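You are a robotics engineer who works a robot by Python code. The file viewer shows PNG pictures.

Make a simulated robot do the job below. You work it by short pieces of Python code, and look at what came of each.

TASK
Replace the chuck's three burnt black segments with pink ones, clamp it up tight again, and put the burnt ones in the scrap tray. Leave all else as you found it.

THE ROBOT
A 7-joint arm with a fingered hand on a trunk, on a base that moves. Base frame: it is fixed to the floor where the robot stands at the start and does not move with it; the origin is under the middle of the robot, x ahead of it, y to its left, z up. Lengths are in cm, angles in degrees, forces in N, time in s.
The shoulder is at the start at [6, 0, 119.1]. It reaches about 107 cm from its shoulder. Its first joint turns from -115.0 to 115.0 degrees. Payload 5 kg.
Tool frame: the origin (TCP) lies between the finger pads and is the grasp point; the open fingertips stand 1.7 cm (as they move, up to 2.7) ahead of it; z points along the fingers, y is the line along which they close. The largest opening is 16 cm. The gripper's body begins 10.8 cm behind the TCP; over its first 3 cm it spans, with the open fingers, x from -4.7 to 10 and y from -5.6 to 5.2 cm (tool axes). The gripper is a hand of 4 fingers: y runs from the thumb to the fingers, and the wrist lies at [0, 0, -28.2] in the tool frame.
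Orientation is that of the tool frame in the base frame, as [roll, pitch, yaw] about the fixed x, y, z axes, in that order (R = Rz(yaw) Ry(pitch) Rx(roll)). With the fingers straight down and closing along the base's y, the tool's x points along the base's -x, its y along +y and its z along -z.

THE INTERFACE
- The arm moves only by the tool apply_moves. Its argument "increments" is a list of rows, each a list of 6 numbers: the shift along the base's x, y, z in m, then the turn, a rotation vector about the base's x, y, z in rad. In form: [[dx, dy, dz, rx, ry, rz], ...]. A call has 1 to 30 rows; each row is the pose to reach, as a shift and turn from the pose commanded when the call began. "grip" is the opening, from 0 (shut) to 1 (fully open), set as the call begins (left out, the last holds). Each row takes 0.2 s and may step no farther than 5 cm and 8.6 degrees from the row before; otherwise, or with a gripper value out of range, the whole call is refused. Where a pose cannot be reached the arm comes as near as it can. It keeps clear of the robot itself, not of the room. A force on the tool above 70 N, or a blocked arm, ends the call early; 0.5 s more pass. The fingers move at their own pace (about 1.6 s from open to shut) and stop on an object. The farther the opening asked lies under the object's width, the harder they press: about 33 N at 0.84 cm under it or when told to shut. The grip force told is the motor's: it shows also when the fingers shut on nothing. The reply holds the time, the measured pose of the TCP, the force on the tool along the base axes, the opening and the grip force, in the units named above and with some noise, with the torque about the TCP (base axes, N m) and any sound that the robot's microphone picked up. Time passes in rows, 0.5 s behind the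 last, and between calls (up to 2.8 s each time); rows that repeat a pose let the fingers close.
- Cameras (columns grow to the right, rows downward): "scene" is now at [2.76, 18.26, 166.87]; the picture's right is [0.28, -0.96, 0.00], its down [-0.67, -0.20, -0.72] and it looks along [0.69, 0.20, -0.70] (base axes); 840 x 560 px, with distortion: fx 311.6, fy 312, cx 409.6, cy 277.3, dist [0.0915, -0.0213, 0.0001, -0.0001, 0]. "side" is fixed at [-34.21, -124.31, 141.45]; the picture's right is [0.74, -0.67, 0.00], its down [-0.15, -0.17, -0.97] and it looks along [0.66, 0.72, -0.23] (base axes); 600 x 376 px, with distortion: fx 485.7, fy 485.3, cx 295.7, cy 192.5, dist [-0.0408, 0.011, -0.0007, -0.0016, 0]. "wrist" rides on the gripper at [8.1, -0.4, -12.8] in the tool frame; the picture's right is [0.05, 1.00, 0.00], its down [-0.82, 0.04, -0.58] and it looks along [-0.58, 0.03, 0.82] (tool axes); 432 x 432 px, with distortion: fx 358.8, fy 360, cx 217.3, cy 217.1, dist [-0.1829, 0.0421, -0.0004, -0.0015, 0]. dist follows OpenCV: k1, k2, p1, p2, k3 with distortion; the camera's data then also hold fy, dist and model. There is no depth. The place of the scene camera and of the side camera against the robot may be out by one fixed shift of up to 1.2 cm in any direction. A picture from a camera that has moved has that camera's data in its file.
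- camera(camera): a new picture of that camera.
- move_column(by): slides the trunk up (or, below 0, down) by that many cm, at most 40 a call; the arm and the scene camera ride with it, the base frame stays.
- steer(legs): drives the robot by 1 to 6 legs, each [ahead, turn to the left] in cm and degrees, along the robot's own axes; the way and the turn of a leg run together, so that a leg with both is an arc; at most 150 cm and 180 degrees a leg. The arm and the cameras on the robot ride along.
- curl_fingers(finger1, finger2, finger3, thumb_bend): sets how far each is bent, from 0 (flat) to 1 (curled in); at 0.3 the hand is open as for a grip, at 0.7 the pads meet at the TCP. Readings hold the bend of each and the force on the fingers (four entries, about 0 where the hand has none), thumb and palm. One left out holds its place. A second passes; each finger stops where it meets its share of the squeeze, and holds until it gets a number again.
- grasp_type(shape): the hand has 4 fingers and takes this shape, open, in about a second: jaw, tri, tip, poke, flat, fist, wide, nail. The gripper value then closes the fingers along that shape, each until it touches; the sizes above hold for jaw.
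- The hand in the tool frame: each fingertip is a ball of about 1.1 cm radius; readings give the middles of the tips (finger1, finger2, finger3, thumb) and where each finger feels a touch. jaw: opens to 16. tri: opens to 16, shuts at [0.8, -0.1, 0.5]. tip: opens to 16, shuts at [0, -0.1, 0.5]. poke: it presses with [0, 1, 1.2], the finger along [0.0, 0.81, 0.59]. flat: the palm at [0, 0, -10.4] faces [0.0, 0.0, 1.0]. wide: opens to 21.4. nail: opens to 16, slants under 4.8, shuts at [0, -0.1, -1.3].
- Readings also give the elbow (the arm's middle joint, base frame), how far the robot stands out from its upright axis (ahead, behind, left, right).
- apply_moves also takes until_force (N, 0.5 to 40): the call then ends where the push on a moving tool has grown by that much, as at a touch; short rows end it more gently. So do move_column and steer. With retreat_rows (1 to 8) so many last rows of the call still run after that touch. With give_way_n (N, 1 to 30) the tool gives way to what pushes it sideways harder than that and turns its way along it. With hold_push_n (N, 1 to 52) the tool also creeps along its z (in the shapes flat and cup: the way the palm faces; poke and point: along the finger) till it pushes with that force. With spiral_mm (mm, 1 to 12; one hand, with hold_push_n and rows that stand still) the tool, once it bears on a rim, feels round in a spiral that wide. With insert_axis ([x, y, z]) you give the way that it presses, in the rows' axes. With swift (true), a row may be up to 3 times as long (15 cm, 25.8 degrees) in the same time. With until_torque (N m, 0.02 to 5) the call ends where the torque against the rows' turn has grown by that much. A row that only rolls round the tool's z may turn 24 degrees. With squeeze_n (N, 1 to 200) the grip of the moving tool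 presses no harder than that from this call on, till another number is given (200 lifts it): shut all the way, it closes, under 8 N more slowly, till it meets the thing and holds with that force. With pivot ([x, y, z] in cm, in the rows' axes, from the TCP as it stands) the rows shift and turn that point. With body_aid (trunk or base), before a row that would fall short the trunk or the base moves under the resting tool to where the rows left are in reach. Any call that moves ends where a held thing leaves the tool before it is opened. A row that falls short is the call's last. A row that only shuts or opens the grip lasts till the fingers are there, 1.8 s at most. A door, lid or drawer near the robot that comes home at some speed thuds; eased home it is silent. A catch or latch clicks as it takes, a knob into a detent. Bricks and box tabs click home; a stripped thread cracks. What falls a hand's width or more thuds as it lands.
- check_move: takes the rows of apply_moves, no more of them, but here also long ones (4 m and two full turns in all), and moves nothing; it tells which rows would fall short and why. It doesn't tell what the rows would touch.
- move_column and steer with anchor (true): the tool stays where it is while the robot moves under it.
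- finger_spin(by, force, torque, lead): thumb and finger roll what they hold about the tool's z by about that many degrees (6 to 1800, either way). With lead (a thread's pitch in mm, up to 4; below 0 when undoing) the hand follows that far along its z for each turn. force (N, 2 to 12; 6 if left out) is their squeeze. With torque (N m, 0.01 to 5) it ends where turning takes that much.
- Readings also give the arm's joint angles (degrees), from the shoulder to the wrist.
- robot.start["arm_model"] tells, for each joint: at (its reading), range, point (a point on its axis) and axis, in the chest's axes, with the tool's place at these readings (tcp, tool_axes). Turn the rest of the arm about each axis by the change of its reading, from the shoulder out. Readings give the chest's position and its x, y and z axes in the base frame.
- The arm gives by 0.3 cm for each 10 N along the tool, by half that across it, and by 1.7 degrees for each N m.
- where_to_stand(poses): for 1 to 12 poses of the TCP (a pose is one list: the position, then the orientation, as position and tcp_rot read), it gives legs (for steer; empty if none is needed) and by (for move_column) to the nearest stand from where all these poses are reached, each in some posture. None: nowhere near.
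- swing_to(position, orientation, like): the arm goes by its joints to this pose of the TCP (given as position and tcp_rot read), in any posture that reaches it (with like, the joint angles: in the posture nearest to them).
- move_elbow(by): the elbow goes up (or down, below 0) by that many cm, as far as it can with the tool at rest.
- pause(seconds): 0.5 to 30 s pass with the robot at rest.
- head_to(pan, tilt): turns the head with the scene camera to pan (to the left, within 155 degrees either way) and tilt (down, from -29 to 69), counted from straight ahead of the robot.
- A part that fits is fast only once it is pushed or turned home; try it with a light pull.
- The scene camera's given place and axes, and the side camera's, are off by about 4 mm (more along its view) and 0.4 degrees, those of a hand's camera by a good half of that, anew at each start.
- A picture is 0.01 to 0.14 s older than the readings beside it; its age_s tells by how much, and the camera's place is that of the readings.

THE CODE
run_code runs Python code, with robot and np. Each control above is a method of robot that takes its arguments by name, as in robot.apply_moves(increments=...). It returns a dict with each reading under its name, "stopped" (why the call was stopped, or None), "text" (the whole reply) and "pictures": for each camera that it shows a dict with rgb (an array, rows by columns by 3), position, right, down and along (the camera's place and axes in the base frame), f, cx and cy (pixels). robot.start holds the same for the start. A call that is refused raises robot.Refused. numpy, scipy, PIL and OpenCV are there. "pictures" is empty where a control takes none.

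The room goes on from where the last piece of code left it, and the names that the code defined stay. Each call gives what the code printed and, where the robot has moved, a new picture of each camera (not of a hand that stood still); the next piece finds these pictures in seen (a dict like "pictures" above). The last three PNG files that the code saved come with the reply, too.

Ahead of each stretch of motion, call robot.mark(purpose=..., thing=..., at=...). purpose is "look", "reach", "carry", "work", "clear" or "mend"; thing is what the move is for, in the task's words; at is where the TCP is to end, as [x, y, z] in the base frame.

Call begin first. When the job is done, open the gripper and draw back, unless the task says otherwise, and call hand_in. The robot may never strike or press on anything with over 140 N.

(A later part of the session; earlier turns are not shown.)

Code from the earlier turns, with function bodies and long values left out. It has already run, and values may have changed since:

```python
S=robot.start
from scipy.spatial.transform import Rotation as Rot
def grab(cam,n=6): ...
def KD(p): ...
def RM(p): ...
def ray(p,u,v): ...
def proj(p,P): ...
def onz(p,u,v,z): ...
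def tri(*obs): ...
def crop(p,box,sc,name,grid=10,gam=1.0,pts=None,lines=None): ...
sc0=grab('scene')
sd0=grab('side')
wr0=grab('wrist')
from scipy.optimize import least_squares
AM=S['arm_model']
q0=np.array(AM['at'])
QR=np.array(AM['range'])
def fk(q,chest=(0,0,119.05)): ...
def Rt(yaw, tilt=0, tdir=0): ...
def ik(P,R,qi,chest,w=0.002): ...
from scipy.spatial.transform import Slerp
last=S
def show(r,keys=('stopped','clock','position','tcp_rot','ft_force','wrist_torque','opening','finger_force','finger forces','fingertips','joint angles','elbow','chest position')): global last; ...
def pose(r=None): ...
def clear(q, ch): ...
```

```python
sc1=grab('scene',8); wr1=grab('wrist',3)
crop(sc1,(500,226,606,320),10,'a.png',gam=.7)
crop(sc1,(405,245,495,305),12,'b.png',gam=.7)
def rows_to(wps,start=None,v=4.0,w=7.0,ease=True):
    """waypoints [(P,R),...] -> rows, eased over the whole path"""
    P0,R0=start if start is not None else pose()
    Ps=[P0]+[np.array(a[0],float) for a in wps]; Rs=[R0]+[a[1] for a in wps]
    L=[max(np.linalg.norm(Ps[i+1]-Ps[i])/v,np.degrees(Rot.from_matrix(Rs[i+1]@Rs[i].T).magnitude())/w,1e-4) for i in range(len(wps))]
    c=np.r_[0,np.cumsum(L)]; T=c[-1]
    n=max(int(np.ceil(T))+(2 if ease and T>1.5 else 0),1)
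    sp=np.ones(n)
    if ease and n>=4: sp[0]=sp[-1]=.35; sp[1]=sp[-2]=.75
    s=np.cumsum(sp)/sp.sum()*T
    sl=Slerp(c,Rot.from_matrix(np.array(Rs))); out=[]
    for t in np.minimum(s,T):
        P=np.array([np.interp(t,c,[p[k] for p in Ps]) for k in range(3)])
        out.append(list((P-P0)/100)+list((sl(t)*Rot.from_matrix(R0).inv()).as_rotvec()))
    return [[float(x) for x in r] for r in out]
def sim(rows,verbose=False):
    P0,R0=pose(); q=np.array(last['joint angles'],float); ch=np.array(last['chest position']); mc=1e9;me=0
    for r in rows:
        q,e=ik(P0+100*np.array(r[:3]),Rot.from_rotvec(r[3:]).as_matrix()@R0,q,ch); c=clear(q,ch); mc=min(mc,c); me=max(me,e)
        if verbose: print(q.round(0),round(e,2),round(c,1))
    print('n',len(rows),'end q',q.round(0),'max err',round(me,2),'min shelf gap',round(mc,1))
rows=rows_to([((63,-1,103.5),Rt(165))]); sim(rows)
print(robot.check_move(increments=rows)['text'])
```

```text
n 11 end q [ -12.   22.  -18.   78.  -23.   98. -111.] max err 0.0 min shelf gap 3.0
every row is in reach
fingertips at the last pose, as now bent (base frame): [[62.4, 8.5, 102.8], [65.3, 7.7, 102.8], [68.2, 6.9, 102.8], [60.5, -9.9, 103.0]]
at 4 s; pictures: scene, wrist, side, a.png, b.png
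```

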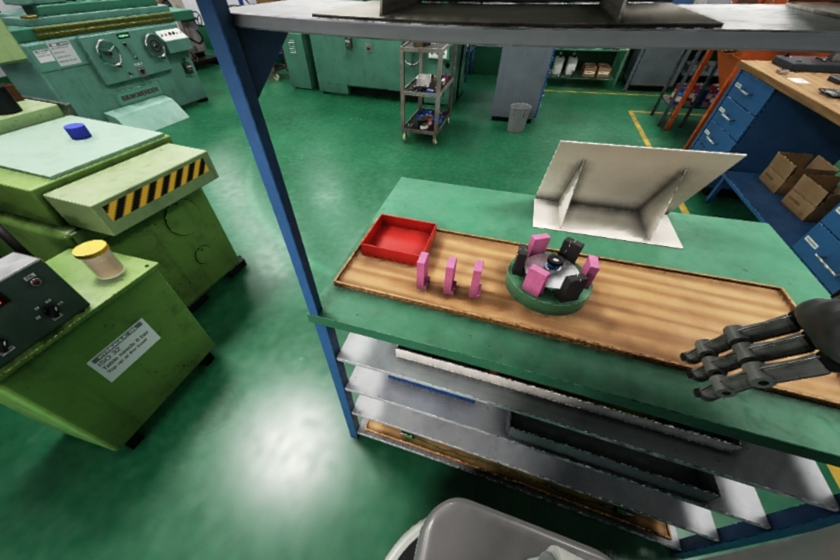

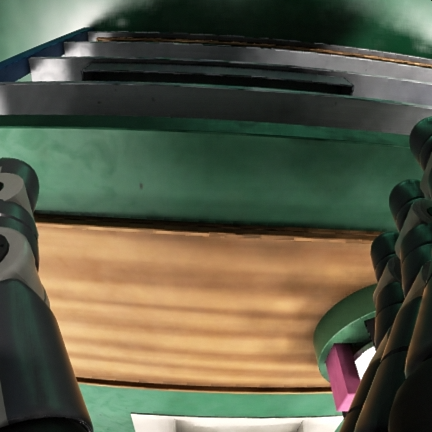

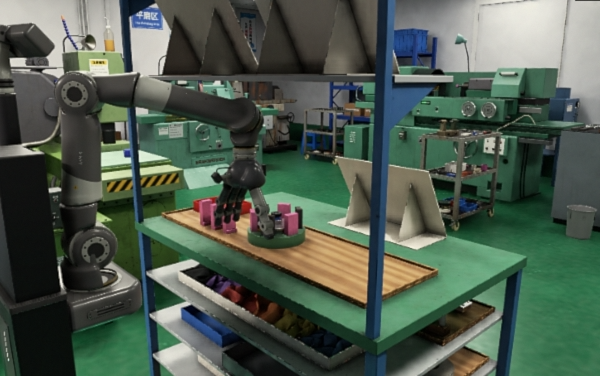

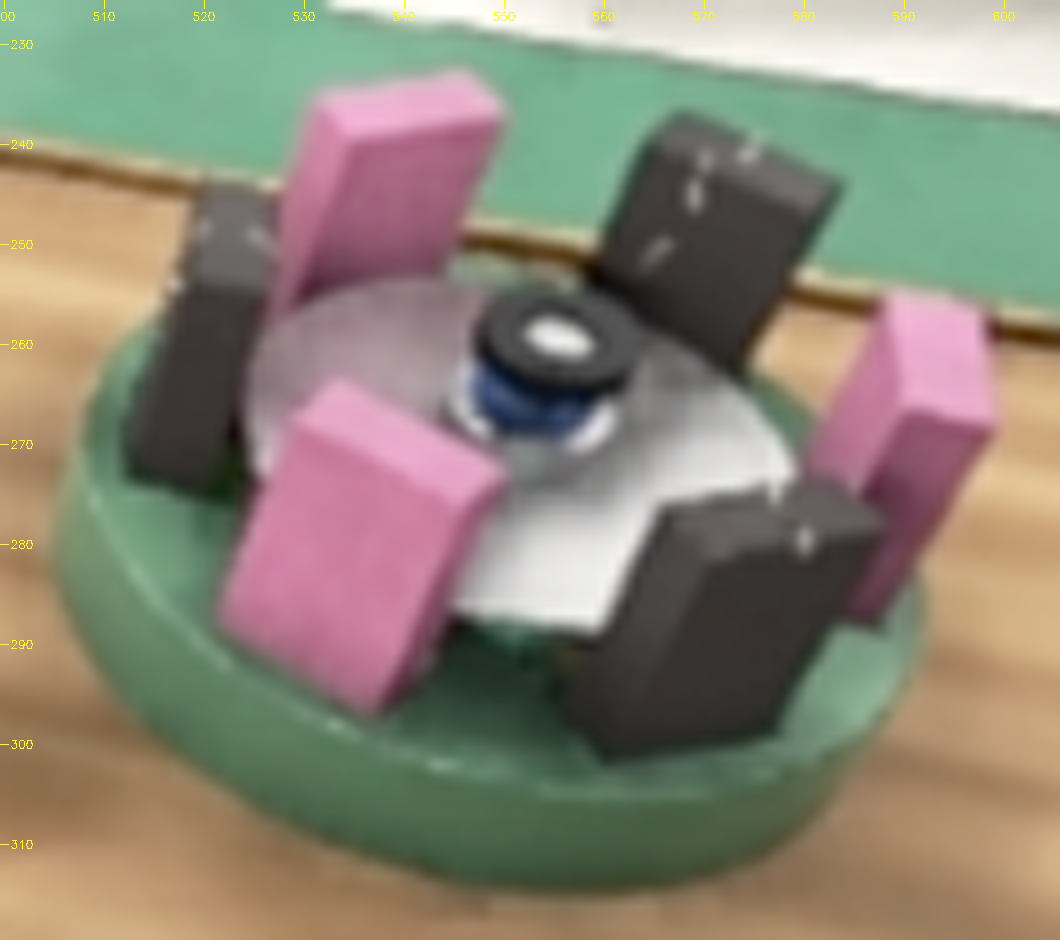

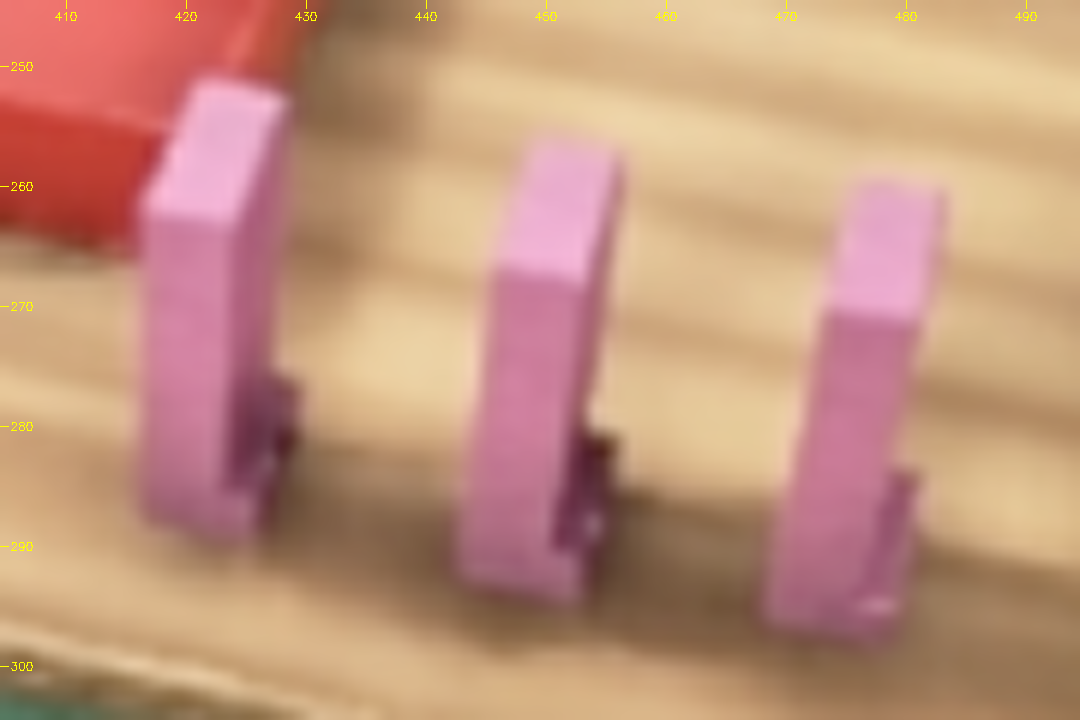

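```python
robot.mark(purpose='reach',thing="the chuck's clamp knob",at=[69.8,0.5,103])
show(robot.grasp_type(shape='tip'))
rows=rows_to([((62,-2,103.3),Rt(172))])
show(robot.apply_moves(increments=rows,grip=0.55))
wr2=grab('wrist',5)
crop(wr2,(0,0,432,432),2.5,'a.png',grid=20,gam=.8)
```

```text
stopped: None | clock: 4.7 | position: [38.66, -25.22, 103.25] | tcp_rot: [-179.8, 0.0, 179.9] | ft_force: [0.0, 0.5, 0.6] | wrist_torque: [0.07, 0.02, -0.02] | opening: 15.98 | finger_force: 0.0 | finger forces: [0.1, 0.1, 0.0, 0.1, 0.0, 0.1] | fingertips: [[2.97, 12.12, -1.22], [0.04, 8.99, 0.53], [-3.01, 12.17, -1.2], [-0.01, -9.28, 0.42]] | joint angles: [5.1, -3.0, -31.3, 107.8, -27.8, 89.0, -152.0] | elbow: [7.02, -2.33, 137.96] | chest position: [0.1, 0.0, 99.05]
stopped: None | clock: 7.4 | position: [61.96, -1.9, 103.26] | tcp_rot: [180.0, 0.2, 172.0] | ft_force: [0.6, -0.2, -0.2] | wrist_torque: [0.01, 0.02, -0.01] | opening: 8.87 | finger_force: 0.0 | finger forces: [0.0, 0.0, 0.1, 0.1, 0.1, 0.0] | fingertips: [[2.97, 12.48, -1.5], [-0.01, 5.41, 0.58], [-3.02, 12.52, -1.49], [0.01, -5.74, 0.4]] | joint angles: [-10.1, 20.0, -16.0, 80.5, -23.7, 96.2, -117.1] | elbow: [22.59, 2.14, 133.96] | chest position: [0.09, 0.0, 99.05]
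   >> ["joints allow a turn about the tool's z of: [360.0, -60.0]"]
at 7 s; pictures: scene, wrist, side, a.png
```

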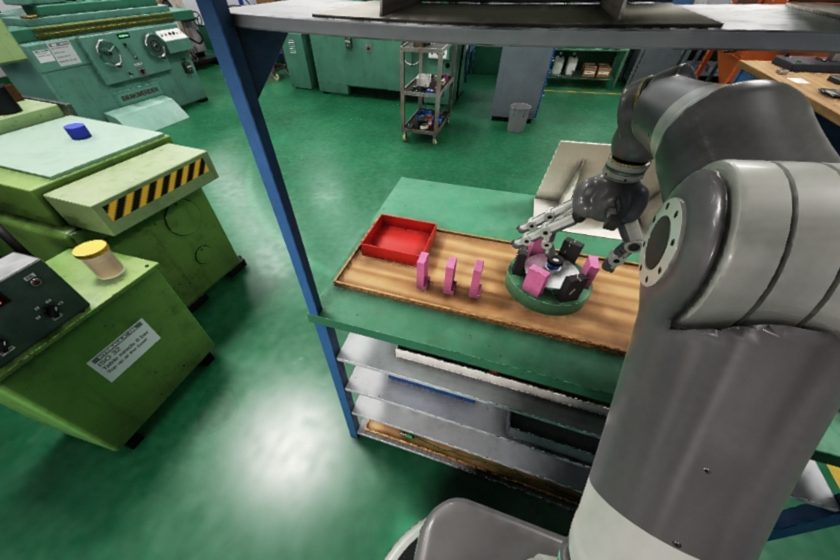

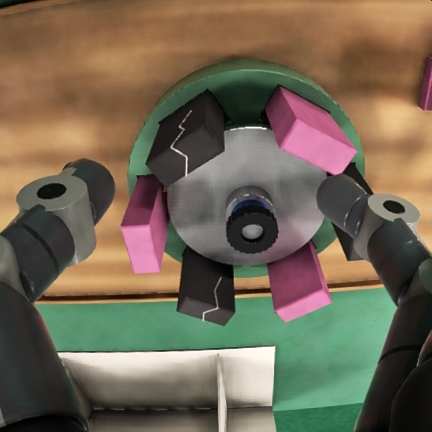

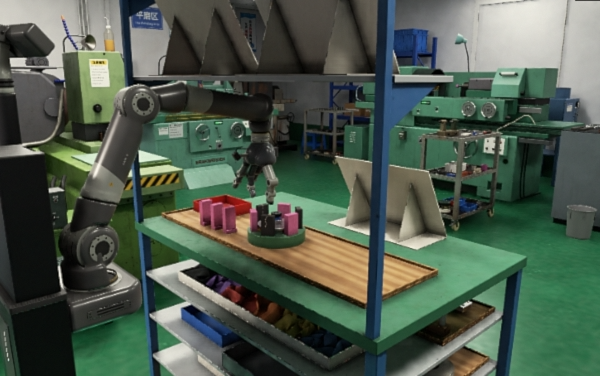

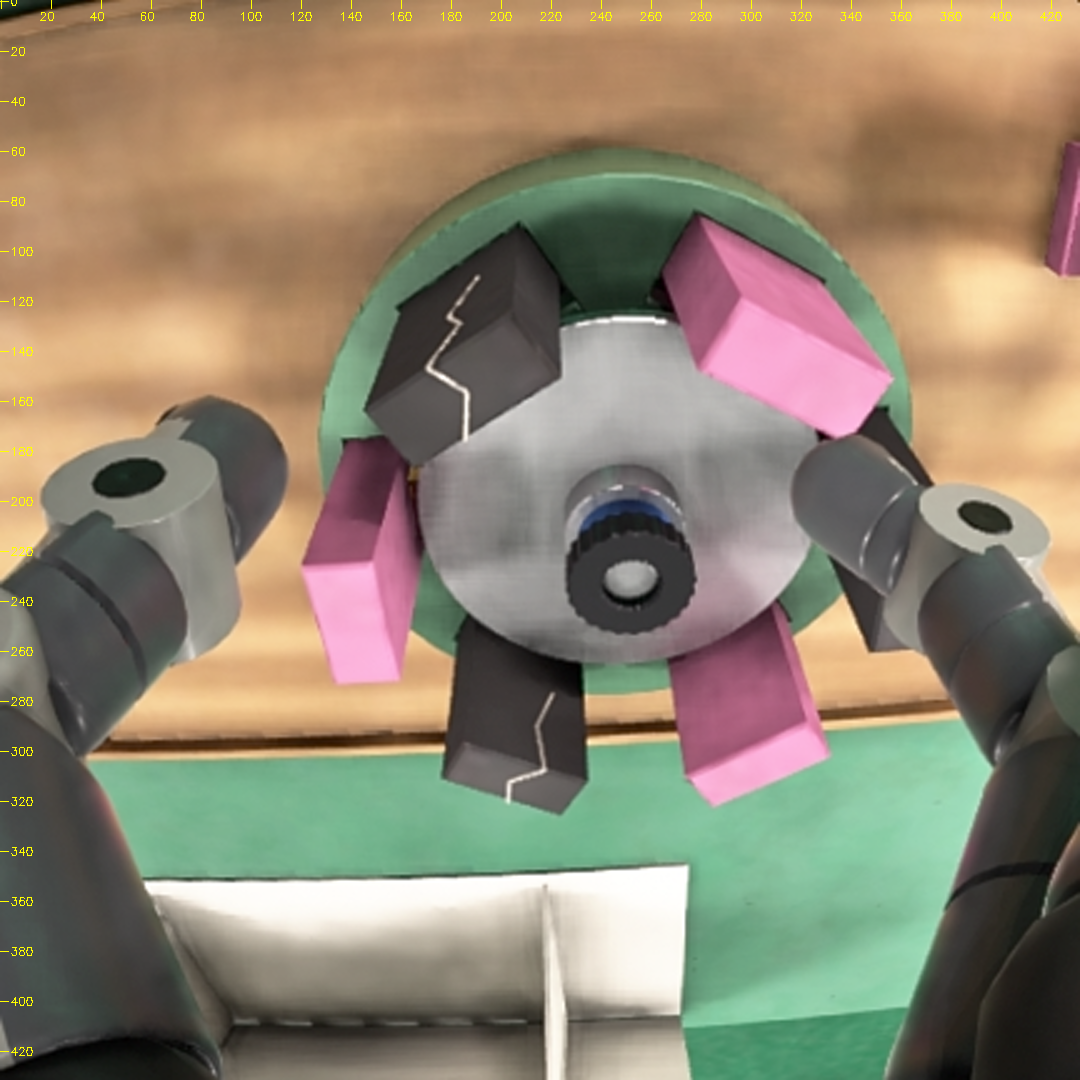

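```python
crop(wr2,(210,175,295,265),11,'a.png',grid=10,gam=.6)
crop(wr2,(115,75,245,285),5,'b.png',grid=10,gam=.6)
crop(wr2,(245,75,375,330),4,'c.png',grid=10,gam=.7)
print({a:b for a,b in wr2.items() if a!='rgb'})
```

```text
{'position': array([ 53.72,  -0.89, 116.15]), 'right': array([ 0.09,  1.  , -0.  ]), 'down': array([ 0.81, -0.07,  0.58]), 'along': array([ 0.58, -0.05, -0.82]), 'f': 358.8, 'cx': 217.3, 'cy': 217.1, 'fy': 360.0, 'dist': array([-0.18,  0.04, -0.  , -0.  ,  0.  ]), 'model': 'radial', 'age_s': 0.04}
at 7 s; pictures: a.png, b.png, c.png
```

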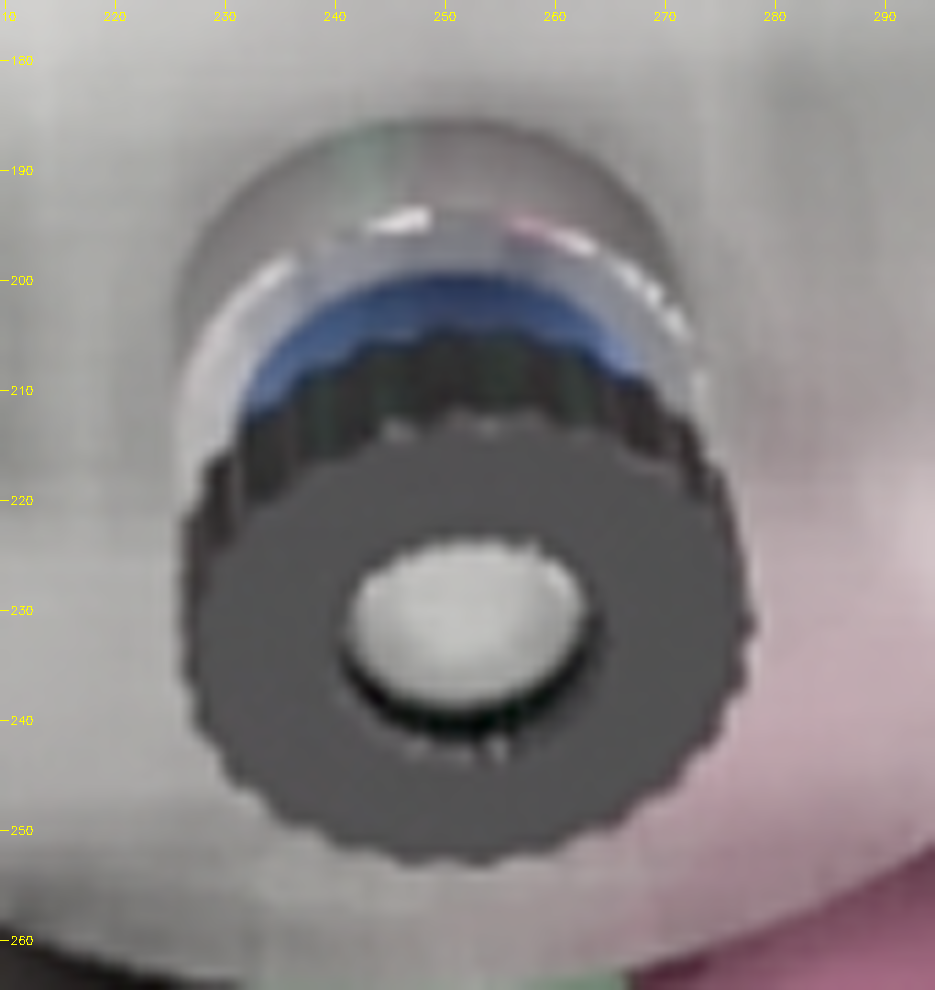

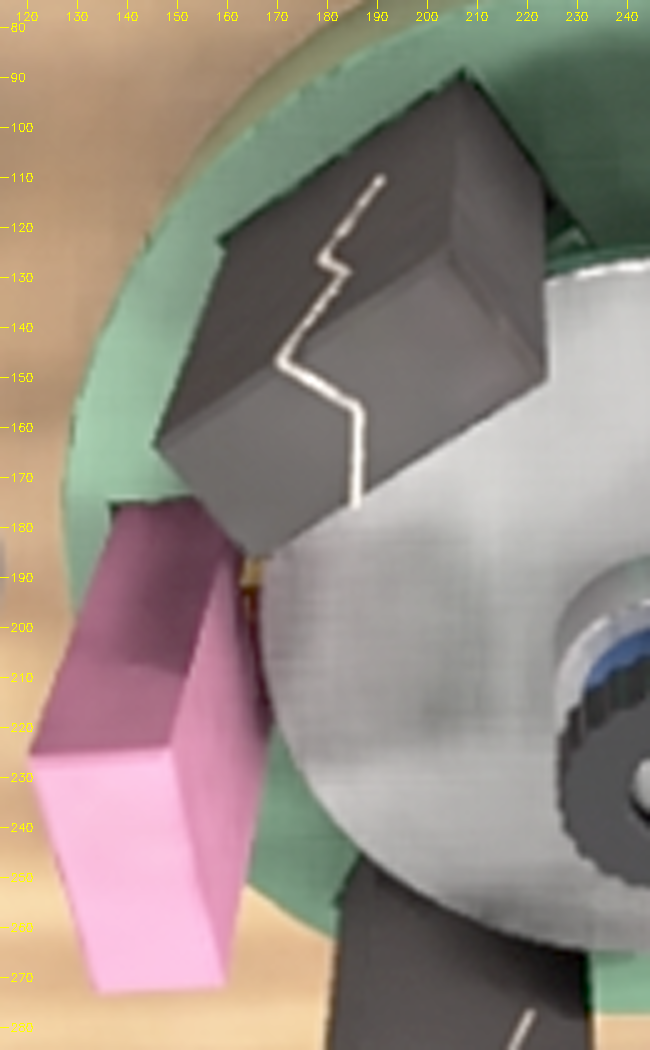

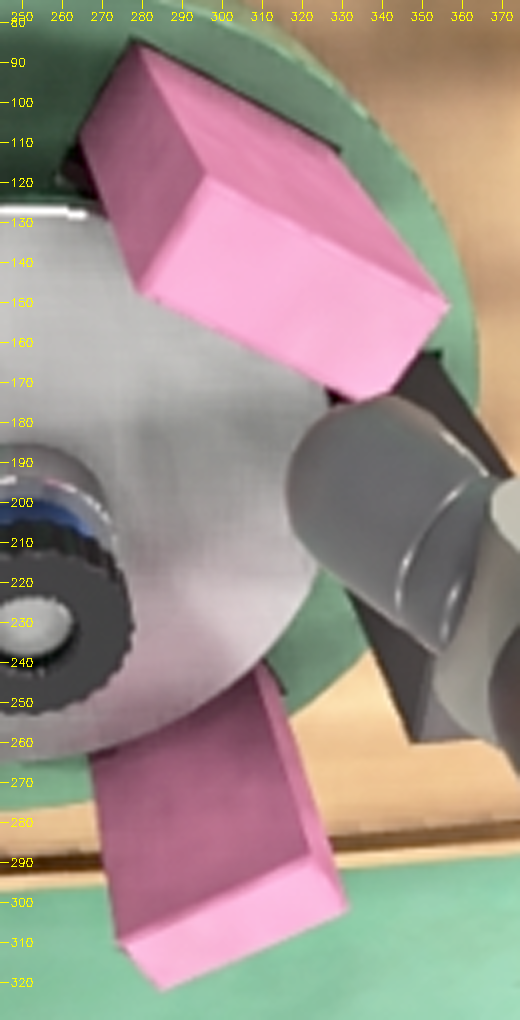

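```python
def grab(cam,n=6):
    rs=[robot.camera(camera=cam) for i in range(n)]; ps=[r['pictures'][cam] for r in rs]
    p=dict(ps[-1]); p['rgb']=np.mean([q['rgb'].astype(float) for q in ps],0).round().astype(np.uint8)
    p['position']=np.mean([q['position'] for q in ps],0)
    M=Rot.from_matrix(np.array([RM(q) for q in ps])).mean().as_matrix(); p['right'],p['down'],p['along']=M
    p['cam']=cam
    if 'position' in rs[0]:
        p['tcp']=np.mean([r['position'] for r in rs],0); p['R']=Rot.from_euler('xyz',[r['tcp_rot'] for r in rs],degrees=True).mean().as_matrix()
    p['raw']=np.array([q['position'] for q in ps])
    return p
wr2=grab('wrist',6); print(wr2['raw'],wr2.get('tcp'),wr2.get('R'))
np.set_printoptions(precision=3,suppress=True)
print(wr2['R'].T@(wr2['position']-wr2['tcp']), RM(wr2)@wr2['R'])
for p,c in ((sc0,'scene'),(sc1,'scene'),(sd0,'side'),(wr0,'wrist'),(wr1,'wrist')): p['cam']=c
def fix(p,d):
    q=dict(p); M=RM(p); q['position']=p['position']+M.T@d[:3]
    M2=Rot.from_rotvec(np.radians(d[3:])).as_matrix()@M; q['right'],q['down'],q['along']=M2; return q
# segment k at angle ph+60k ; k=0 pinkFar(30),1 blackL,2 pinkNear,3 blackNear,4 pinkR,5 blackFarR
def cor(m,k,ro,t,z=None):
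    a=np.radians(m[2]+60*k); er=np.array([np.cos(a),np.sin(a),0]); et=np.array([-np.sin(a),np.cos(a),0])
    r=m[3]+ro*m[4]/2
    return np.array([m[0],m[1],m[6] if z is None else z])+er*r+et*t*m[5]/2
OB=[(wr2,3,1,1,145.5,163),(wr2,3,1,-1,204.5,124.5),(wr2,3,-1,-1,224,150.3),(wr2,3,-1,1,165.5,186.7),
(wr2,4,1,-1,120.5,225.5),(wr2,4,-1,-1,148.7,224),(wr2,4,-1,1,159.7,272),(wr2,4,1,1,134,273.3),
(wr2,2,1,1,296,118.3),(wr2,2,1,-1,356.7,151.3),(wr2,2,-1,1,279.3,147.5),
(wr2,0,-1,-1,274,310),(wr2,0,-1,1,322,288),(wr2,0,1,1,331.5,301.5),(wr2,0,1,-1,285.5,322),
(wr2,5,-1,-1,186.1,296.5),(wr2,5,-1,1,234.9,312.1),(wr2,5,1,1,224.1,325.3),(wr2,5,1,-1,176.1,310.5),
(wr0,4,1,-1,325.7,312.5),(wr0,4,-1,-1,339,312.5),(wr0,4,-1,1,331.7,333.3),(wr0,4,1,1,317.7,332.8),
(wr0,5,-1,-1,335.7,343.7),(wr0,5,-1,1,354.7,351.5),(wr0,5,1,1,346.3,357.5),(wr0,5,1,-1,326.7,349.7),(wr0,3,1,1,354.3,290),
(sc1,0,1,1,531,234.8),(sc1,0,1,-1,546.5,232.2),(sc1,0,-1,-1,550.3,236.8),(sc1,0,-1,1,534.5,239.3),
(sc1,2,-1,-1,533.5,263.3),(sc1,2,-1,1,550.3,272.3),(sc1,2,1,1,545.3,277.3),(sc1,2,1,-1,528.7,268.3),
(sc1,4,-1,1,588.3,255),(sc1,4,1,1,597.5,256),(sc1,4,1,-1,599.5,268.5),(sc1,4,-1,-1,590.3,267.3),
(sc1,5,1,1,567.7,236.3),(sc1,5,1,-1,584.3,244),(sc1,3,-1,-1,565.7,276.3),(sc1,3,1,1,588.3,278.3),
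(sc0,0,1,1,512.7,287),(sc0,0,1,-1,526.3,285),(sc0,0,-1,-1,529.5,289.8),(sc0,0,-1,1,516,292.3),
(sc0,2,-1,-1,513.7,316.3),(sc0,2,-1,1,527.5,325),(sc0,2,1,1,523.3,330),(sc0,2,1,-1,509.7,321.5),
(sc0,4,-1,1,560,308),(sc0,4,1,1,567.7,309),(sc0,4,1,-1,568.5,321.3),(sc0,4,-1,-1,560.5,320),
(sd0,4,1,-1,288,215.8),(sd0,4,1,1,297.7,213.3),(sd0,4,-1,-1,283.7,214),(sd0,0,-1,1,277.3,203.5),(sd0,0,1,-1,290.3,203.3),(sd0,2,1,1,250,212),(sd0,2,-1,1,257,211.7),(sd0,1,1,1,255.7,205),(sd0,5,1,-1,301.8,209)]
SIG={'wrist':[.2,.2,.25,.25,.25,.25],'scene':[.7,.7,.9,.4,.4,.4],'side':[.7,.7,.9,.4,.4,.4]}
def res(x):
    m=x[:7]; D={'wrist':x[7:13],'scene':x[13:19],'side':x[19:25]}; r=[]
    for p,k,ro,t,u,v in OB: r+=list((proj(fix(p,D[p['cam']]),cor(m,k,ro,t))[0]-[u,v])/.6)
    for c in D: r+=list(D[c]/SIG[c])
    return np.array(r)
s=least_squares(res,np.r_[69.8,.5,30,7.8,1.9,4.4,97.4,np.zeros(18)],loss='soft_l1'); X=s.x
print(X[:7],'\n',X[7:].reshape(3,6)); print(np.sqrt(np.diag(np.linalg.inv(s.jac.T@s.jac)))[:7]); print((res(X)[:-18]*.6).reshape(-1,2).round(1).T)
```

```text
[[ 53.72  -0.89 116.15]
 [ 53.72  -0.89 116.15]
 [ 53.72  -0.89 116.15]
 [ 53.72  -0.89 116.15]
 [ 53.72  -0.89 116.15]
 [ 53.72  -0.89 116.15]] None None
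Traceback (most recent call last):
  File "code10", line 14, in <module>
    print(wr2['R'].T@(wr2['position']-wr2['tcp']), RM(wr2)@wr2['R'])
          ~~~^^^^^
KeyError: 'R'
at 7 s; pictures: none, as the robot has not moved
```

```python
r=robot.camera(camera='wrist'); print({k:v for k,v in r.items() if k!='pictures'})
np.set_printoptions(precision=3,suppress=True)
P,R=pose(); print(R.T@(wr2['position']-P), RM(wr2)@R)
P,R=pose(S); print(R.T@(wr0['position']-P), RM(wr0)@R, wr0['position'])
for p,c in ((sc0,'scene'),(sc1,'scene'),(sd0,'side'),(wr0,'wrist'),(wr1,'wrist')): p['cam']=c
def fix(p,d):
    q=dict(p); M=RM(p); q['position']=p['position']+M.T@d[:3]
    M2=Rot.from_rotvec(np.radians(d[3:])).as_matrix()@M; q['right'],q['down'],q['along']=M2; return q
def cor(m,k,ro,t,z=None):
    a=np.radians(m[2]+60*k); er=np.array([np.cos(a),np.sin(a),0]); et=np.array([-np.sin(a),np.cos(a),0])
    r=m[3]+ro*m[4]/2
    return np.array([m[0],m[1],m[6] if z is None else z])+er*r+et*t*m[5]/2
OB=[(wr2,3,1,1,145.5,163),(wr2,3,1,-1,204.5,124.5),(wr2,3,-1,-1,224,150.3),(wr2,3,-1,1,165.5,186.7),
(wr2,4,1,-1,120.5,225.5),(wr2,4,-1,-1,148.7,224),(wr2,4,-1,1,159.7,272),(wr2,4,1,1,134,273.3),
(wr2,2,1,1,296,118.3),(wr2,2,1,-1,356.7,151.3),(wr2,2,-1,1,279.3,147.5),
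(wr2,0,-1,-1,274,310),(wr2,0,-1,1,322,288),(wr2,0,1,1,331.5,301.5),(wr2,0,1,-1,285.5,322),
(wr2,5,-1,-1,186.1,296.5),(wr2,5,-1,1,234.9,312.1),(wr2,5,1,1,224.1,325.3),(wr2,5,1,-1,176.1,310.5),
(wr0,4,1,-1,325.7,312.5),(wr0,4,-1,-1,339,312.5),(wr0,4,-1,1,331.7,333.3),(wr0,4,1,1,317.7,332.8),
(wr0,5,-1,-1,335.7,343.7),(wr0,5,-1,1,354.7,351.5),(wr0,5,1,1,346.3,357.5),(wr0,5,1,-1,326.7,349.7),(wr0,3,1,1,354.3,290),
(sc1,0,1,1,531,234.8),(sc1,0,1,-1,546.5,232.2),(sc1,0,-1,-1,550.3,236.8),(sc1,0,-1,1,534.5,239.3),
(sc1,2,-1,-1,533.5,263.3),(sc1,2,-1,1,550.3,272.3),(sc1,2,1,1,545.3,277.3),(sc1,2,1,-1,528.7,268.3),
(sc1,4,-1,1,588.3,255),(sc1,4,1,1,597.5,256),(sc1,4,1,-1,599.5,268.5),(sc1,4,-1,-1,590.3,267.3),
(sc1,5,1,1,567.7,236.3),(sc1,5,1,-1,584.3,244),(sc1,3,-1,-1,565.7,276.3),(sc1,3,1,1,588.3,278.3),
(sc0,0,1,1,512.7,287),(sc0,0,1,-1,526.3,285),(sc0,0,-1,-1,529.5,289.8),(sc0,0,-1,1,516,292.3),
(sc0,2,-1,-1,513.7,316.3),(sc0,2,-1,1,527.5,325),(sc0,2,1,1,523.3,330),(sc0,2,1,-1,509.7,321.5),
(sc0,4,-1,1,560,308),(sc0,4,1,1,567.7,309),(sc0,4,1,-1,568.5,321.3),(sc0,4,-1,-1,560.5,320),
(sd0,4,1,-1,288,215.8),(sd0,4,1,1,297.7,213.3),(sd0,4,-1,-1,283.7,214),(sd0,0,-1,1,277.3,203.5),(sd0,0,1,-1,290.3,203.3),(sd0,2,1,1,250,212),(sd0,2,-1,1,257,211.7),(sd0,1,1,1,255.7,205),(sd0,5,1,-1,301.8,209)]
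SIG={'wrist':[.2,.2,.25,.25,.25,.25],'scene':[.7,.7,.9,.4,.4,.4],'side':[.7,.7,.9,.4,.4,.4]}
def res(x):
    m=x[:7]; D={'wrist':x[7:13],'scene':x[13:19],'side':x[19:25]}; r=[]
    for p,k,ro,t,u,v in OB: r+=list((proj(fix(p,D[p['cam']]),cor(m,k,ro,t))[0]-[u,v])/.6)
    for c in D: r+=list(D[c]/SIG[c])
    return np.array(r)
s=least_squares(res,np.r_[69.8,.5,30,7.8,1.9,4.4,97.4,np.zeros(18)],loss='soft_l1'); X=s.x
print(X[:7],'\n',X[7:].reshape(3,6)); print(np.sqrt(np.diag(np.linalg.inv(s.jac.T@s.jac)))[:7]); print((res(X)[:-18]*.6).reshape(-1,2).round(1).T)
```

```text
{'stopped': None, 'text': 'taken', 'taken': ''}
[  8.255  -0.147 -12.919] [[ 0.051  0.999  0.001]
 [-0.816  0.042 -0.576]
 [-0.575  0.029  0.817]]
[  8.299  -0.34  -12.989] [[ 0.053  0.999 -0.002]
 [-0.816  0.043 -0.577]
 [-0.576  0.032  0.817]] [ 30.42 -25.36 128.11]
[69.811  0.182 29.049  7.973  1.959  4.368 96.899] 
 [[-0.014  0.013  0.041 -0.042  0.    -0.101]
 [ 0.057 -0.172 -0.559  0.075 -0.116 -0.031]
 [ 0.041  0.176 -0.179  0.265  0.047  0.027]]
[0.211 0.193 0.142 0.036 0.024 0.03  0.251]
[[-0.1  0.2  0.1  0.2 -0.2 -0.2 -0.2 -0.1  0.6  0.2 -0.4 -0.1  0.3  0.2
  -0.8 -0.4 -0.   0.1  0.4  0.3  0.5 -0.7  0.4  0.3  0.1 -0.6  0.2 -0.7
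  -0.1 -0.2 -0.1  0.1 -0.3 -0.   0.4 -0.2  0.2  0.2  0.1 -0.2 -0.1  0.
  -0.2  0.5  0.3 -0.1 -0.2 -0.1 -0.1 -0.1  0.  -0.2  0.3  0.   0.   0.3
  -0.2 -0.   0.3 -0.2  0.   0.7 -0.5 -0.5  0.6]
 [ 0.7 -0.3  0.2  0.3  0.6  0.4 -0.3 -0.5  0.4 -0.3 -0.3 -0.4  0.1  0.
  -0.3 -0.3 -0.3 -0.1  0.1  0.1  0.3 -0.9 -0.5 -0.   0.2  0.4  0.5  0.2
   0.2  0.5  0.3  0.1  0.4  0.7 -0.3 -0.8  0.   0.6 -0.2 -0.7 -0.2 -0.4
  -0.4  0.6  0.3  0.1 -0.2 -0.5 -0.   0.6 -0.5 -1.5  0.1  0.8  0.1 -0.4
  -0.3 -0.2  0.3  0.1 -0.  -0.  -0.   0.   0.2]]
at 7 s; pictures: none, as the robot has not moved
```

```python
m=X[:7].copy(); DC={'wrist':X[7:13].copy(),'scene':X[13:19].copy(),'side':X[19:25].copy()}
F=lambda p:fix(p,DC[p['cam']])
def circ(r,z,c=None):
    c=m if c is None else c
    a=np.linspace(0,2*np.pi,120); return np.c_[c[0]+r*np.cos(a),c[1]+r*np.sin(a),np.full(120,z)]
def fitcirc(obs,r0,z0):
    def f(x):
        out=[]
        for p,u,v in obs:
            P=onz(F(p),u,v,x[1]); out.append(np.hypot(P[0]-m[0],P[1]-m[1])-x[0])
        return out
    s=least_squares(f,[r0,z0]); return s.x,np.array(f(s.x)).round(2)
print('nut top',fitcirc([(wr2,251.5,253.3),(wr2,277.7,232),(wr2,226.7,233),(wr2,252,212.3)],1.8,96))
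print('nut hole',fitcirc([(wr2,252,223.8),(wr2,251,242.3),(wr2,240.5,233),(wr2,263.7,232)],.8,96))
print('stud',fitcirc([(wr2,251,239),(wr2,241.3,230.5),(wr2,262.7,229.5)],.8,96))
print('disc',fitcirc([(wr2,248,126.5),(wr2,166.3,197),(wr2,243,264.7),(wr2,311,238.5),(wr2,186,245)],6.3,93))
print('body top',fitcirc([(wr2,247,69.3),(wr2,127.5,172),(wr2,250,277),(wr2,364,170),(wr2,175,257.5)],10,91))
def z_for(p,u,v,r):
    zs=np.linspace(85,98,1301); e=[abs(np.hypot(*(onz(F(p),u,v,z)[:2]-m[:2]))-r) for z in zs]; i=np.argsort(e)[:4]; return zs[i]
print('nut bottom',z_for(wr2,251,204.3,1.8),'hub top',z_for(wr2,250,194,1.85),'hub bottom',z_for(wr2,249,185.3,1.85),'blue',z_for(wr2,250,199.5,1.45),'body bottom',z_for(wr2,247,58.7,10))
print('pocket',[ (onz(F(wr2),u,v,90.4)[:2]-m[:2])@np.array([[np.cos(a),-np.sin(a)],[np.sin(a),np.cos(a)]]) for u,v,a in [(207.7,88,np.radians(209.05)),(158,122.7,np.radians(209.05)),(233,123,np.radians(209.05)),(277.5,83.5,np.radians(149.05)),(330,111.3,np.radians(149.05)),(259,118,np.radians(149.05)),(136.3,175.5,np.radians(269.05))]])
```

```text
nut top (array([ 1.856, 95.767]), array([ 0.01, -0.02, -0.01,  0.01]))
nut hole (array([ 0.843, 95.713]), array([ 0.  ,  0.  ,  0.01, -0.01]))
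stud (array([ 0.782, 95.407]), array([-0.  , -0.01,  0.01]))
disc (array([ 6.638, 91.984]), array([-0.02, -0.02, -0.09,  0.03,  0.09]))
body top (array([10.158, 89.895]), array([ 0.  ,  0.02,  0.08,  0.  , -0.1 ]))
nut bottom [94.66 89.29 89.3  94.67] hub top [87.48 93.34 93.35 87.49] hub bottom [92.07 85.89 85.88 92.06] blue [89.03 93.48 93.47 89.02] body bottom [85.15 85.16 85.14 85.17]
pocket [array([ 9.175, -2.366]), array([9.153, 2.213]), array([ 5.941, -2.417]), array([9.147, 2.443]), array([ 9.189, -2.149]), array([6.275, 2.374]), array([ 9.007, -2.493])]
at 7 s; pictures: none, as the robot has not moved
```

```python
def model_lines(p,extra=()):
    L=[circ(1.85,95.75),circ(1.85,93.35),circ(6.6,92.0),circ(10.15,90.0),circ(10.15,86.5)]+[np.array([cor(m,k,a,b) for a,b in((1,1),(1,-1),(-1,-1),(-1,1),(1,1))]) for k in range(6)]+list(extra)
    return [proj(F(p),l) for l in L]
crop(sd0,(240,195,315,255),14,'a.png',gam=.55,lines=model_lines(sd0))
crop(sc1,(500,226,606,320),10,'b.png',gam=.6,lines=model_lines(sc1))
crop(wr0,(290,210,400,370),6,'c.png',gam=.6,lines=model_lines(wr0))
for k,(a,b,c) in {'s1':((420.7,307.8),(205.3,199.8),(422.5,257)),'s2':((444.3,312.7),(216,203.3),(451,261.8)),'s3':((467.3,316.2),(228.3,206.6),(478,265.3))}.items(): print(k,tri((F(sc0),*a),(F(sd0),*b),(F(sc1),*c)))
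print(tri((F(sc0),460,339.5),(F(sd0),222.7,231.5),(F(sc1),468,296.5)))
```

```text
s1 (array([61.316, 31.994, 95.667]), [0.05, 0.03, 0.02])
s2 (array([61.469, 24.778, 95.688]), [0.06, 0.07, 0.07])
s3 (array([62.316, 18.139, 95.517]), [0.03, 0.02, 0.03])
(array([60.107, 18.971, 86.306]), [0.15, 0.03, 0.14])
at 7 s; pictures: a.png, b.png, c.png
```

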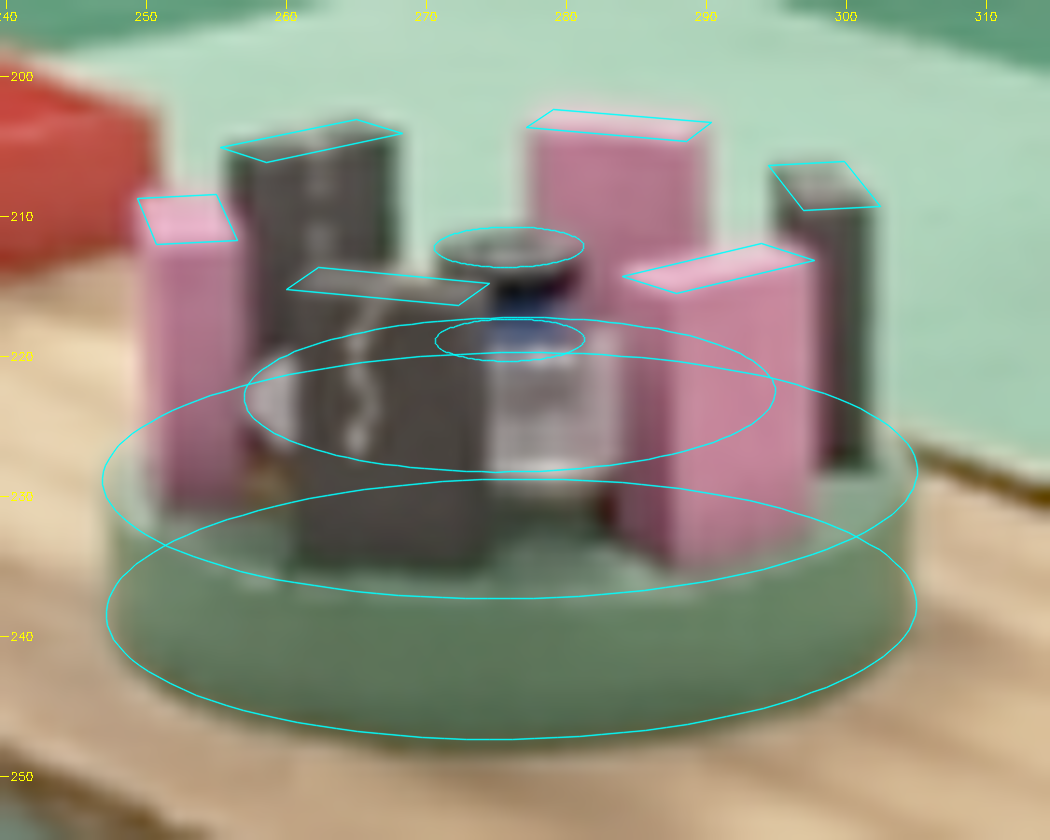

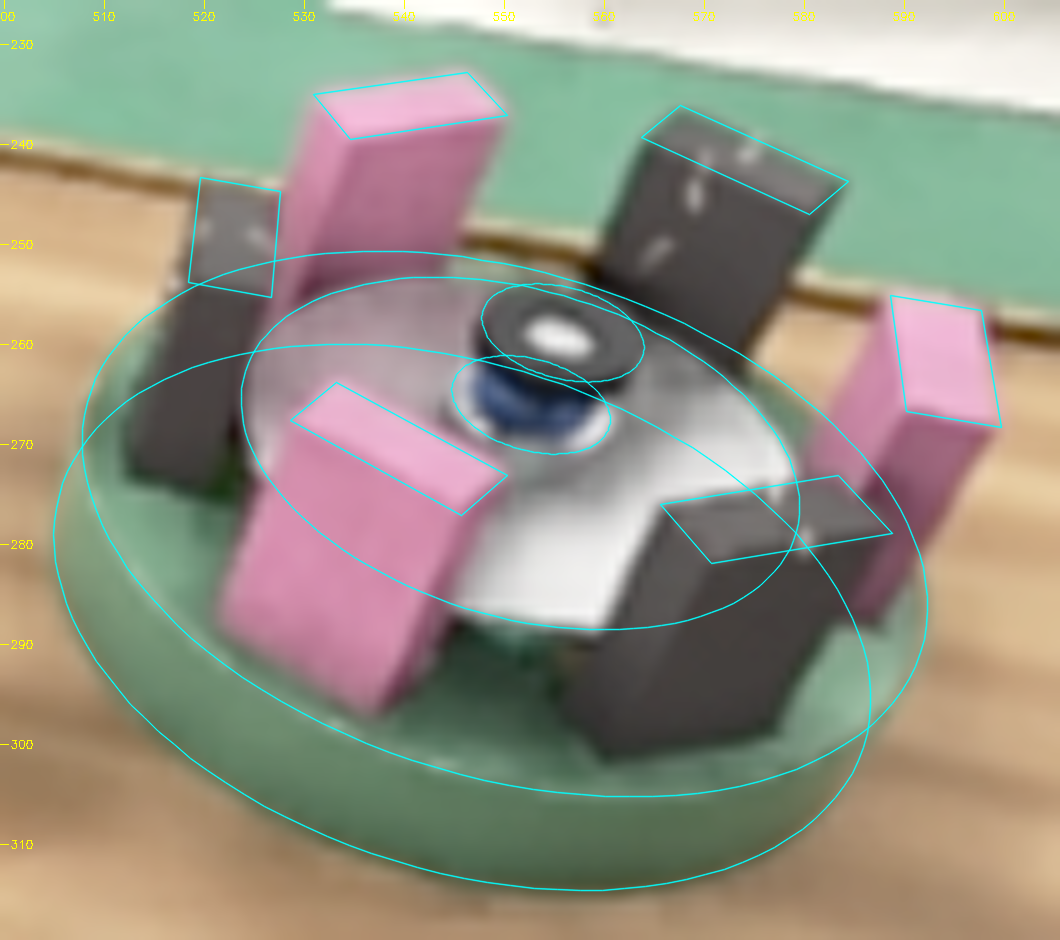

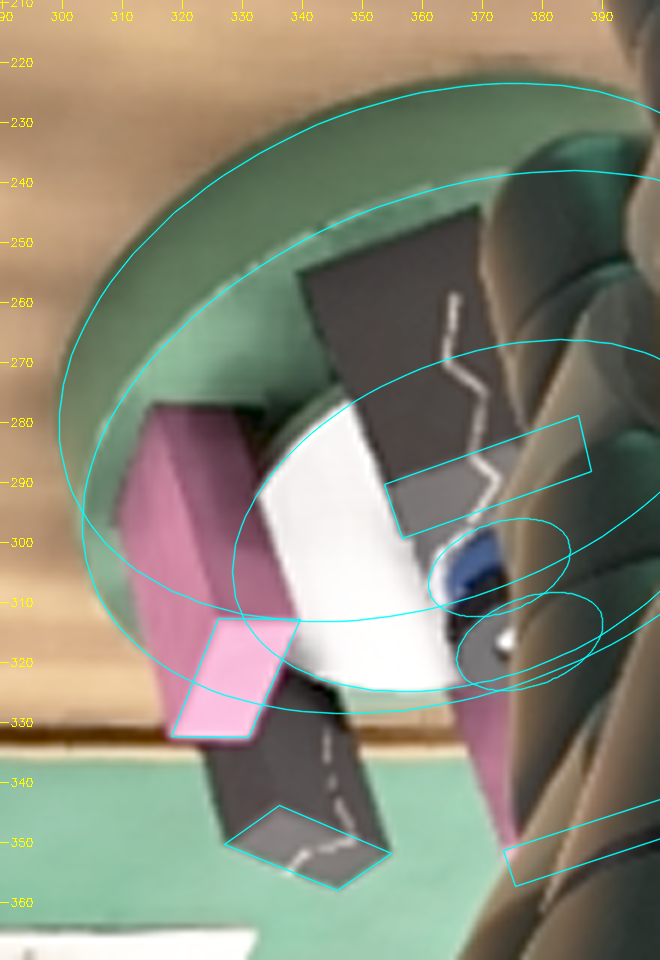

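```python
CAMT=np.array([8.27,-0.3,-12.95])
def intool(p,u,v,axis,val,PR=None):
    P,R=PR or pose(); o,d=ray(F(p),u,v); o=R.T@(o-P); d=R.T@d; return o+d*(val-o[axis])/d[axis]
print('finger knuckle',intool(wr2,393.5,206.5,0,1.1),'thumb knuckle',intool(wr2,51,190.5,0,1.3))
P,R=pose(); print(proj(F(wr2),[P+R@np.array(t) for t in last['fingertips']]))
robot.mark(purpose='reach',thing="the chuck's clamp nut",at=[69.8,0.2,95.7])
rows=rows_to([((68.5,-0.1,101.8),Rt(152)),((69.8,0.18,99.3),Rt(149))],v=3); sim(rows)
show(robot.apply_moves(increments=rows,grip=0.33))
wr3=grab('wrist',4); pr3=pose()
P,R=pose(); tips=[P+R@np.array(t) for t in last['fingertips']]
crop(wr3,(0,0,432,432),2.5,'a.png',grid=20,gam=.7,lines=model_lines(wr3),pts=proj(F(wr3),[tips[1],tips[3]]))
print(R.T@(wr3['position']-P))
```

```text
finger knuckle [ 1.1    7.218 -1.544] thumb knuckle [ 1.3   -6.044 -1.762]
[[516.958 174.093]
 [331.001 199.176]
 [459.735 280.005]
 [ 81.635 190.484]]
n 6 end q [-11.  34. -19.  66. -20.  98. -95.] max err 0.0 min shelf gap 3.7
stopped: None | clock: 9.0 | position: [69.75, 0.15, 99.27] | tcp_rot: [-180.0, -0.1, 149.2] | ft_force: [1.0, -0.5, 0.3] | wrist_torque: [-0.02, -0.01, -0.02] | opening: 5.23 | finger_force: 0.0 | finger forces: [0.0, 0.1, 0.0, 0.0, 0.0, 0.0] | fingertips: [[3.05, 12.03, -1.08], [0.03, 3.68, 0.62], [-2.95, 12.02, -1.13], [0.0, -3.9, 0.42]] | joint angles: [-12.0, 34.2, -20.2, 65.5, -18.9, 99.0, -96.0] | elbow: [30.72, 3.64, 129.04] | chest position: [0.1, 0.02, 99.0]
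   >> ["joints allow a turn about the tool's z of: [340.0, -80.0]"]
[  8.137  -0.274 -12.976]
at 9 s; pictures: scene, wrist, side, a.png
```

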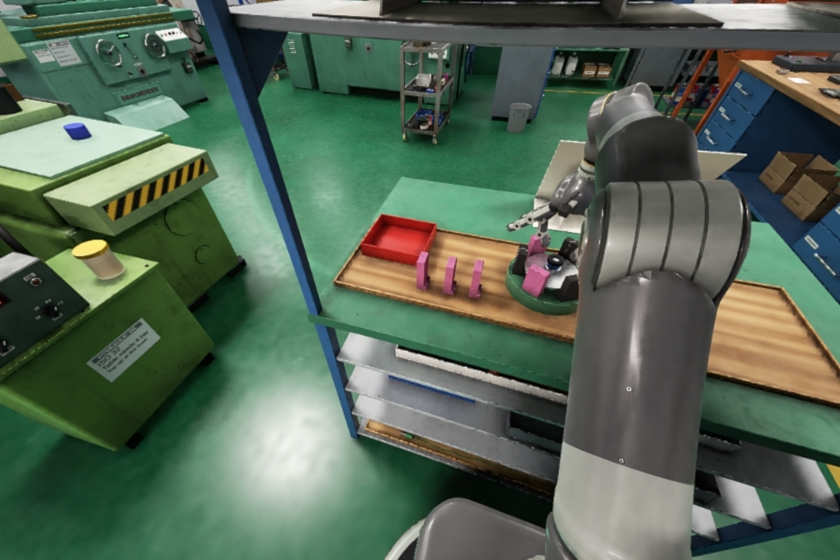

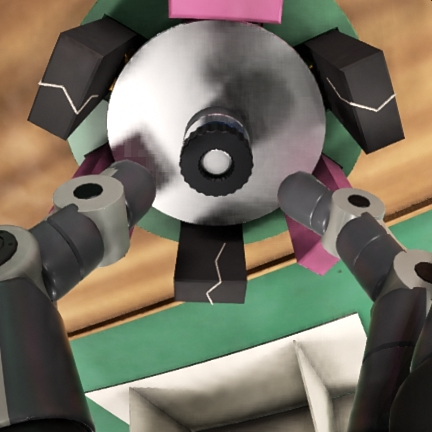

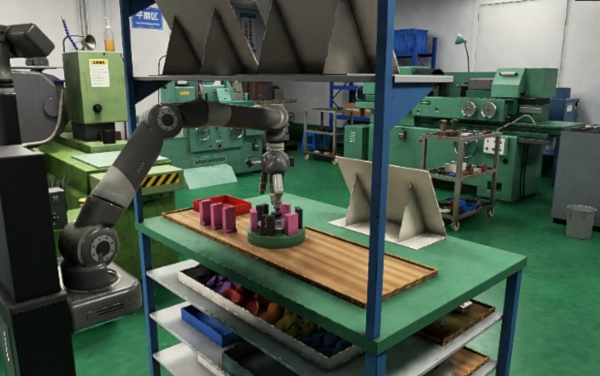

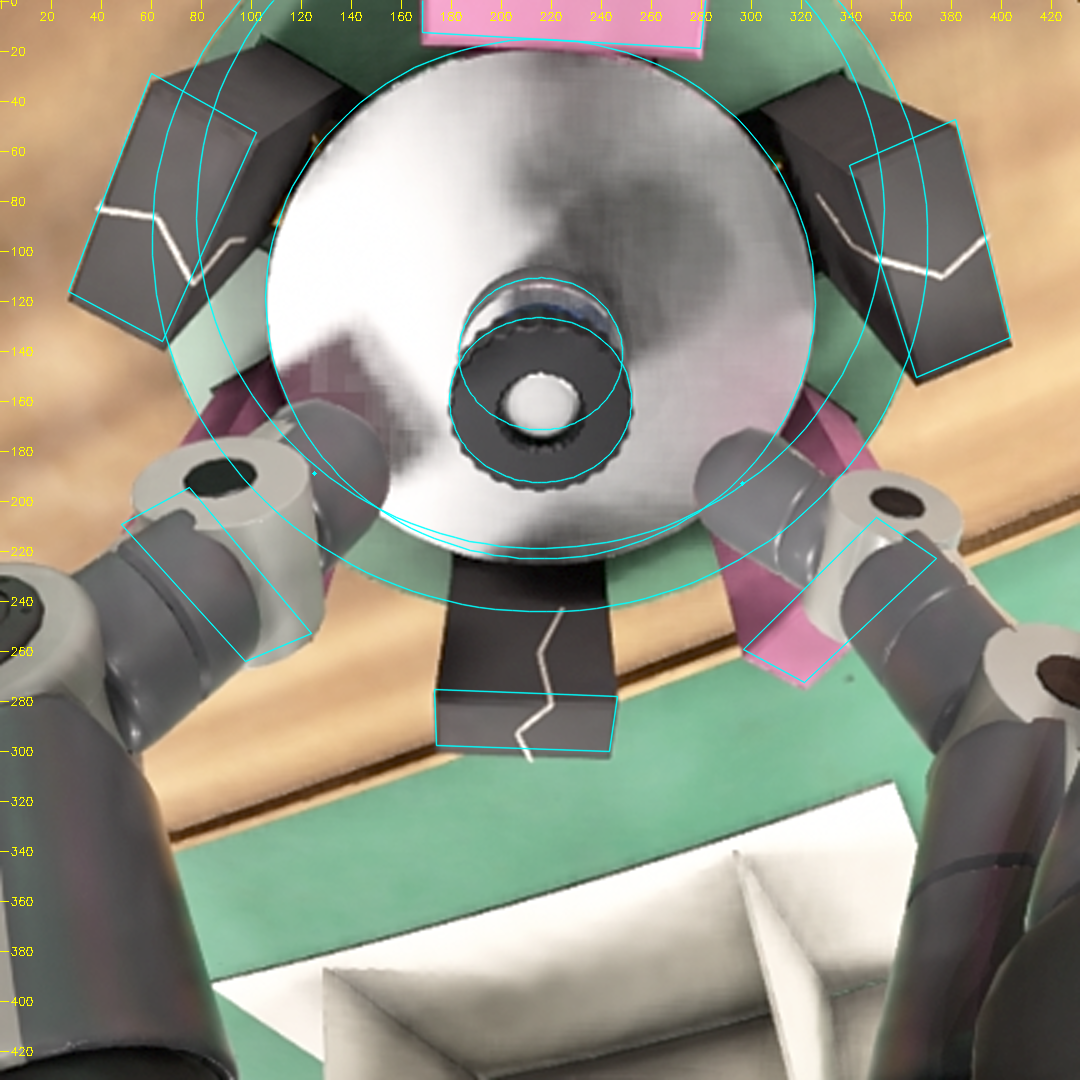

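```python
def ball(p,c,r=1.1):
    o=np.array(p['position']); d=c-o; L=np.linalg.norm(d); d/=L; a=np.cross(d,[0,0,1.]); a/=np.linalg.norm(a); b=np.cross(d,a)
    t=np.linspace(0,2*np.pi,60)[:,None]; rr=r*np.sqrt(1-(r/L)**2); return proj(p,c-d*r*r/L+rr*(np.cos(t)*a+np.sin(t)*b))
crop(wr3,(90,100,350,250),5,'a.png',grid=10,gam=.6,lines=[ball(F(wr3),tips[1]),ball(F(wr3),tips[3])])
crop(wr3,(15,5,165,150),6,'b.png',grid=10,gam=.5)
crop(wr3,(270,5,420,165),6,'c.png',grid=10,gam=.5)
```

```text
at 9 s; pictures: a.png, b.png, c.png
```

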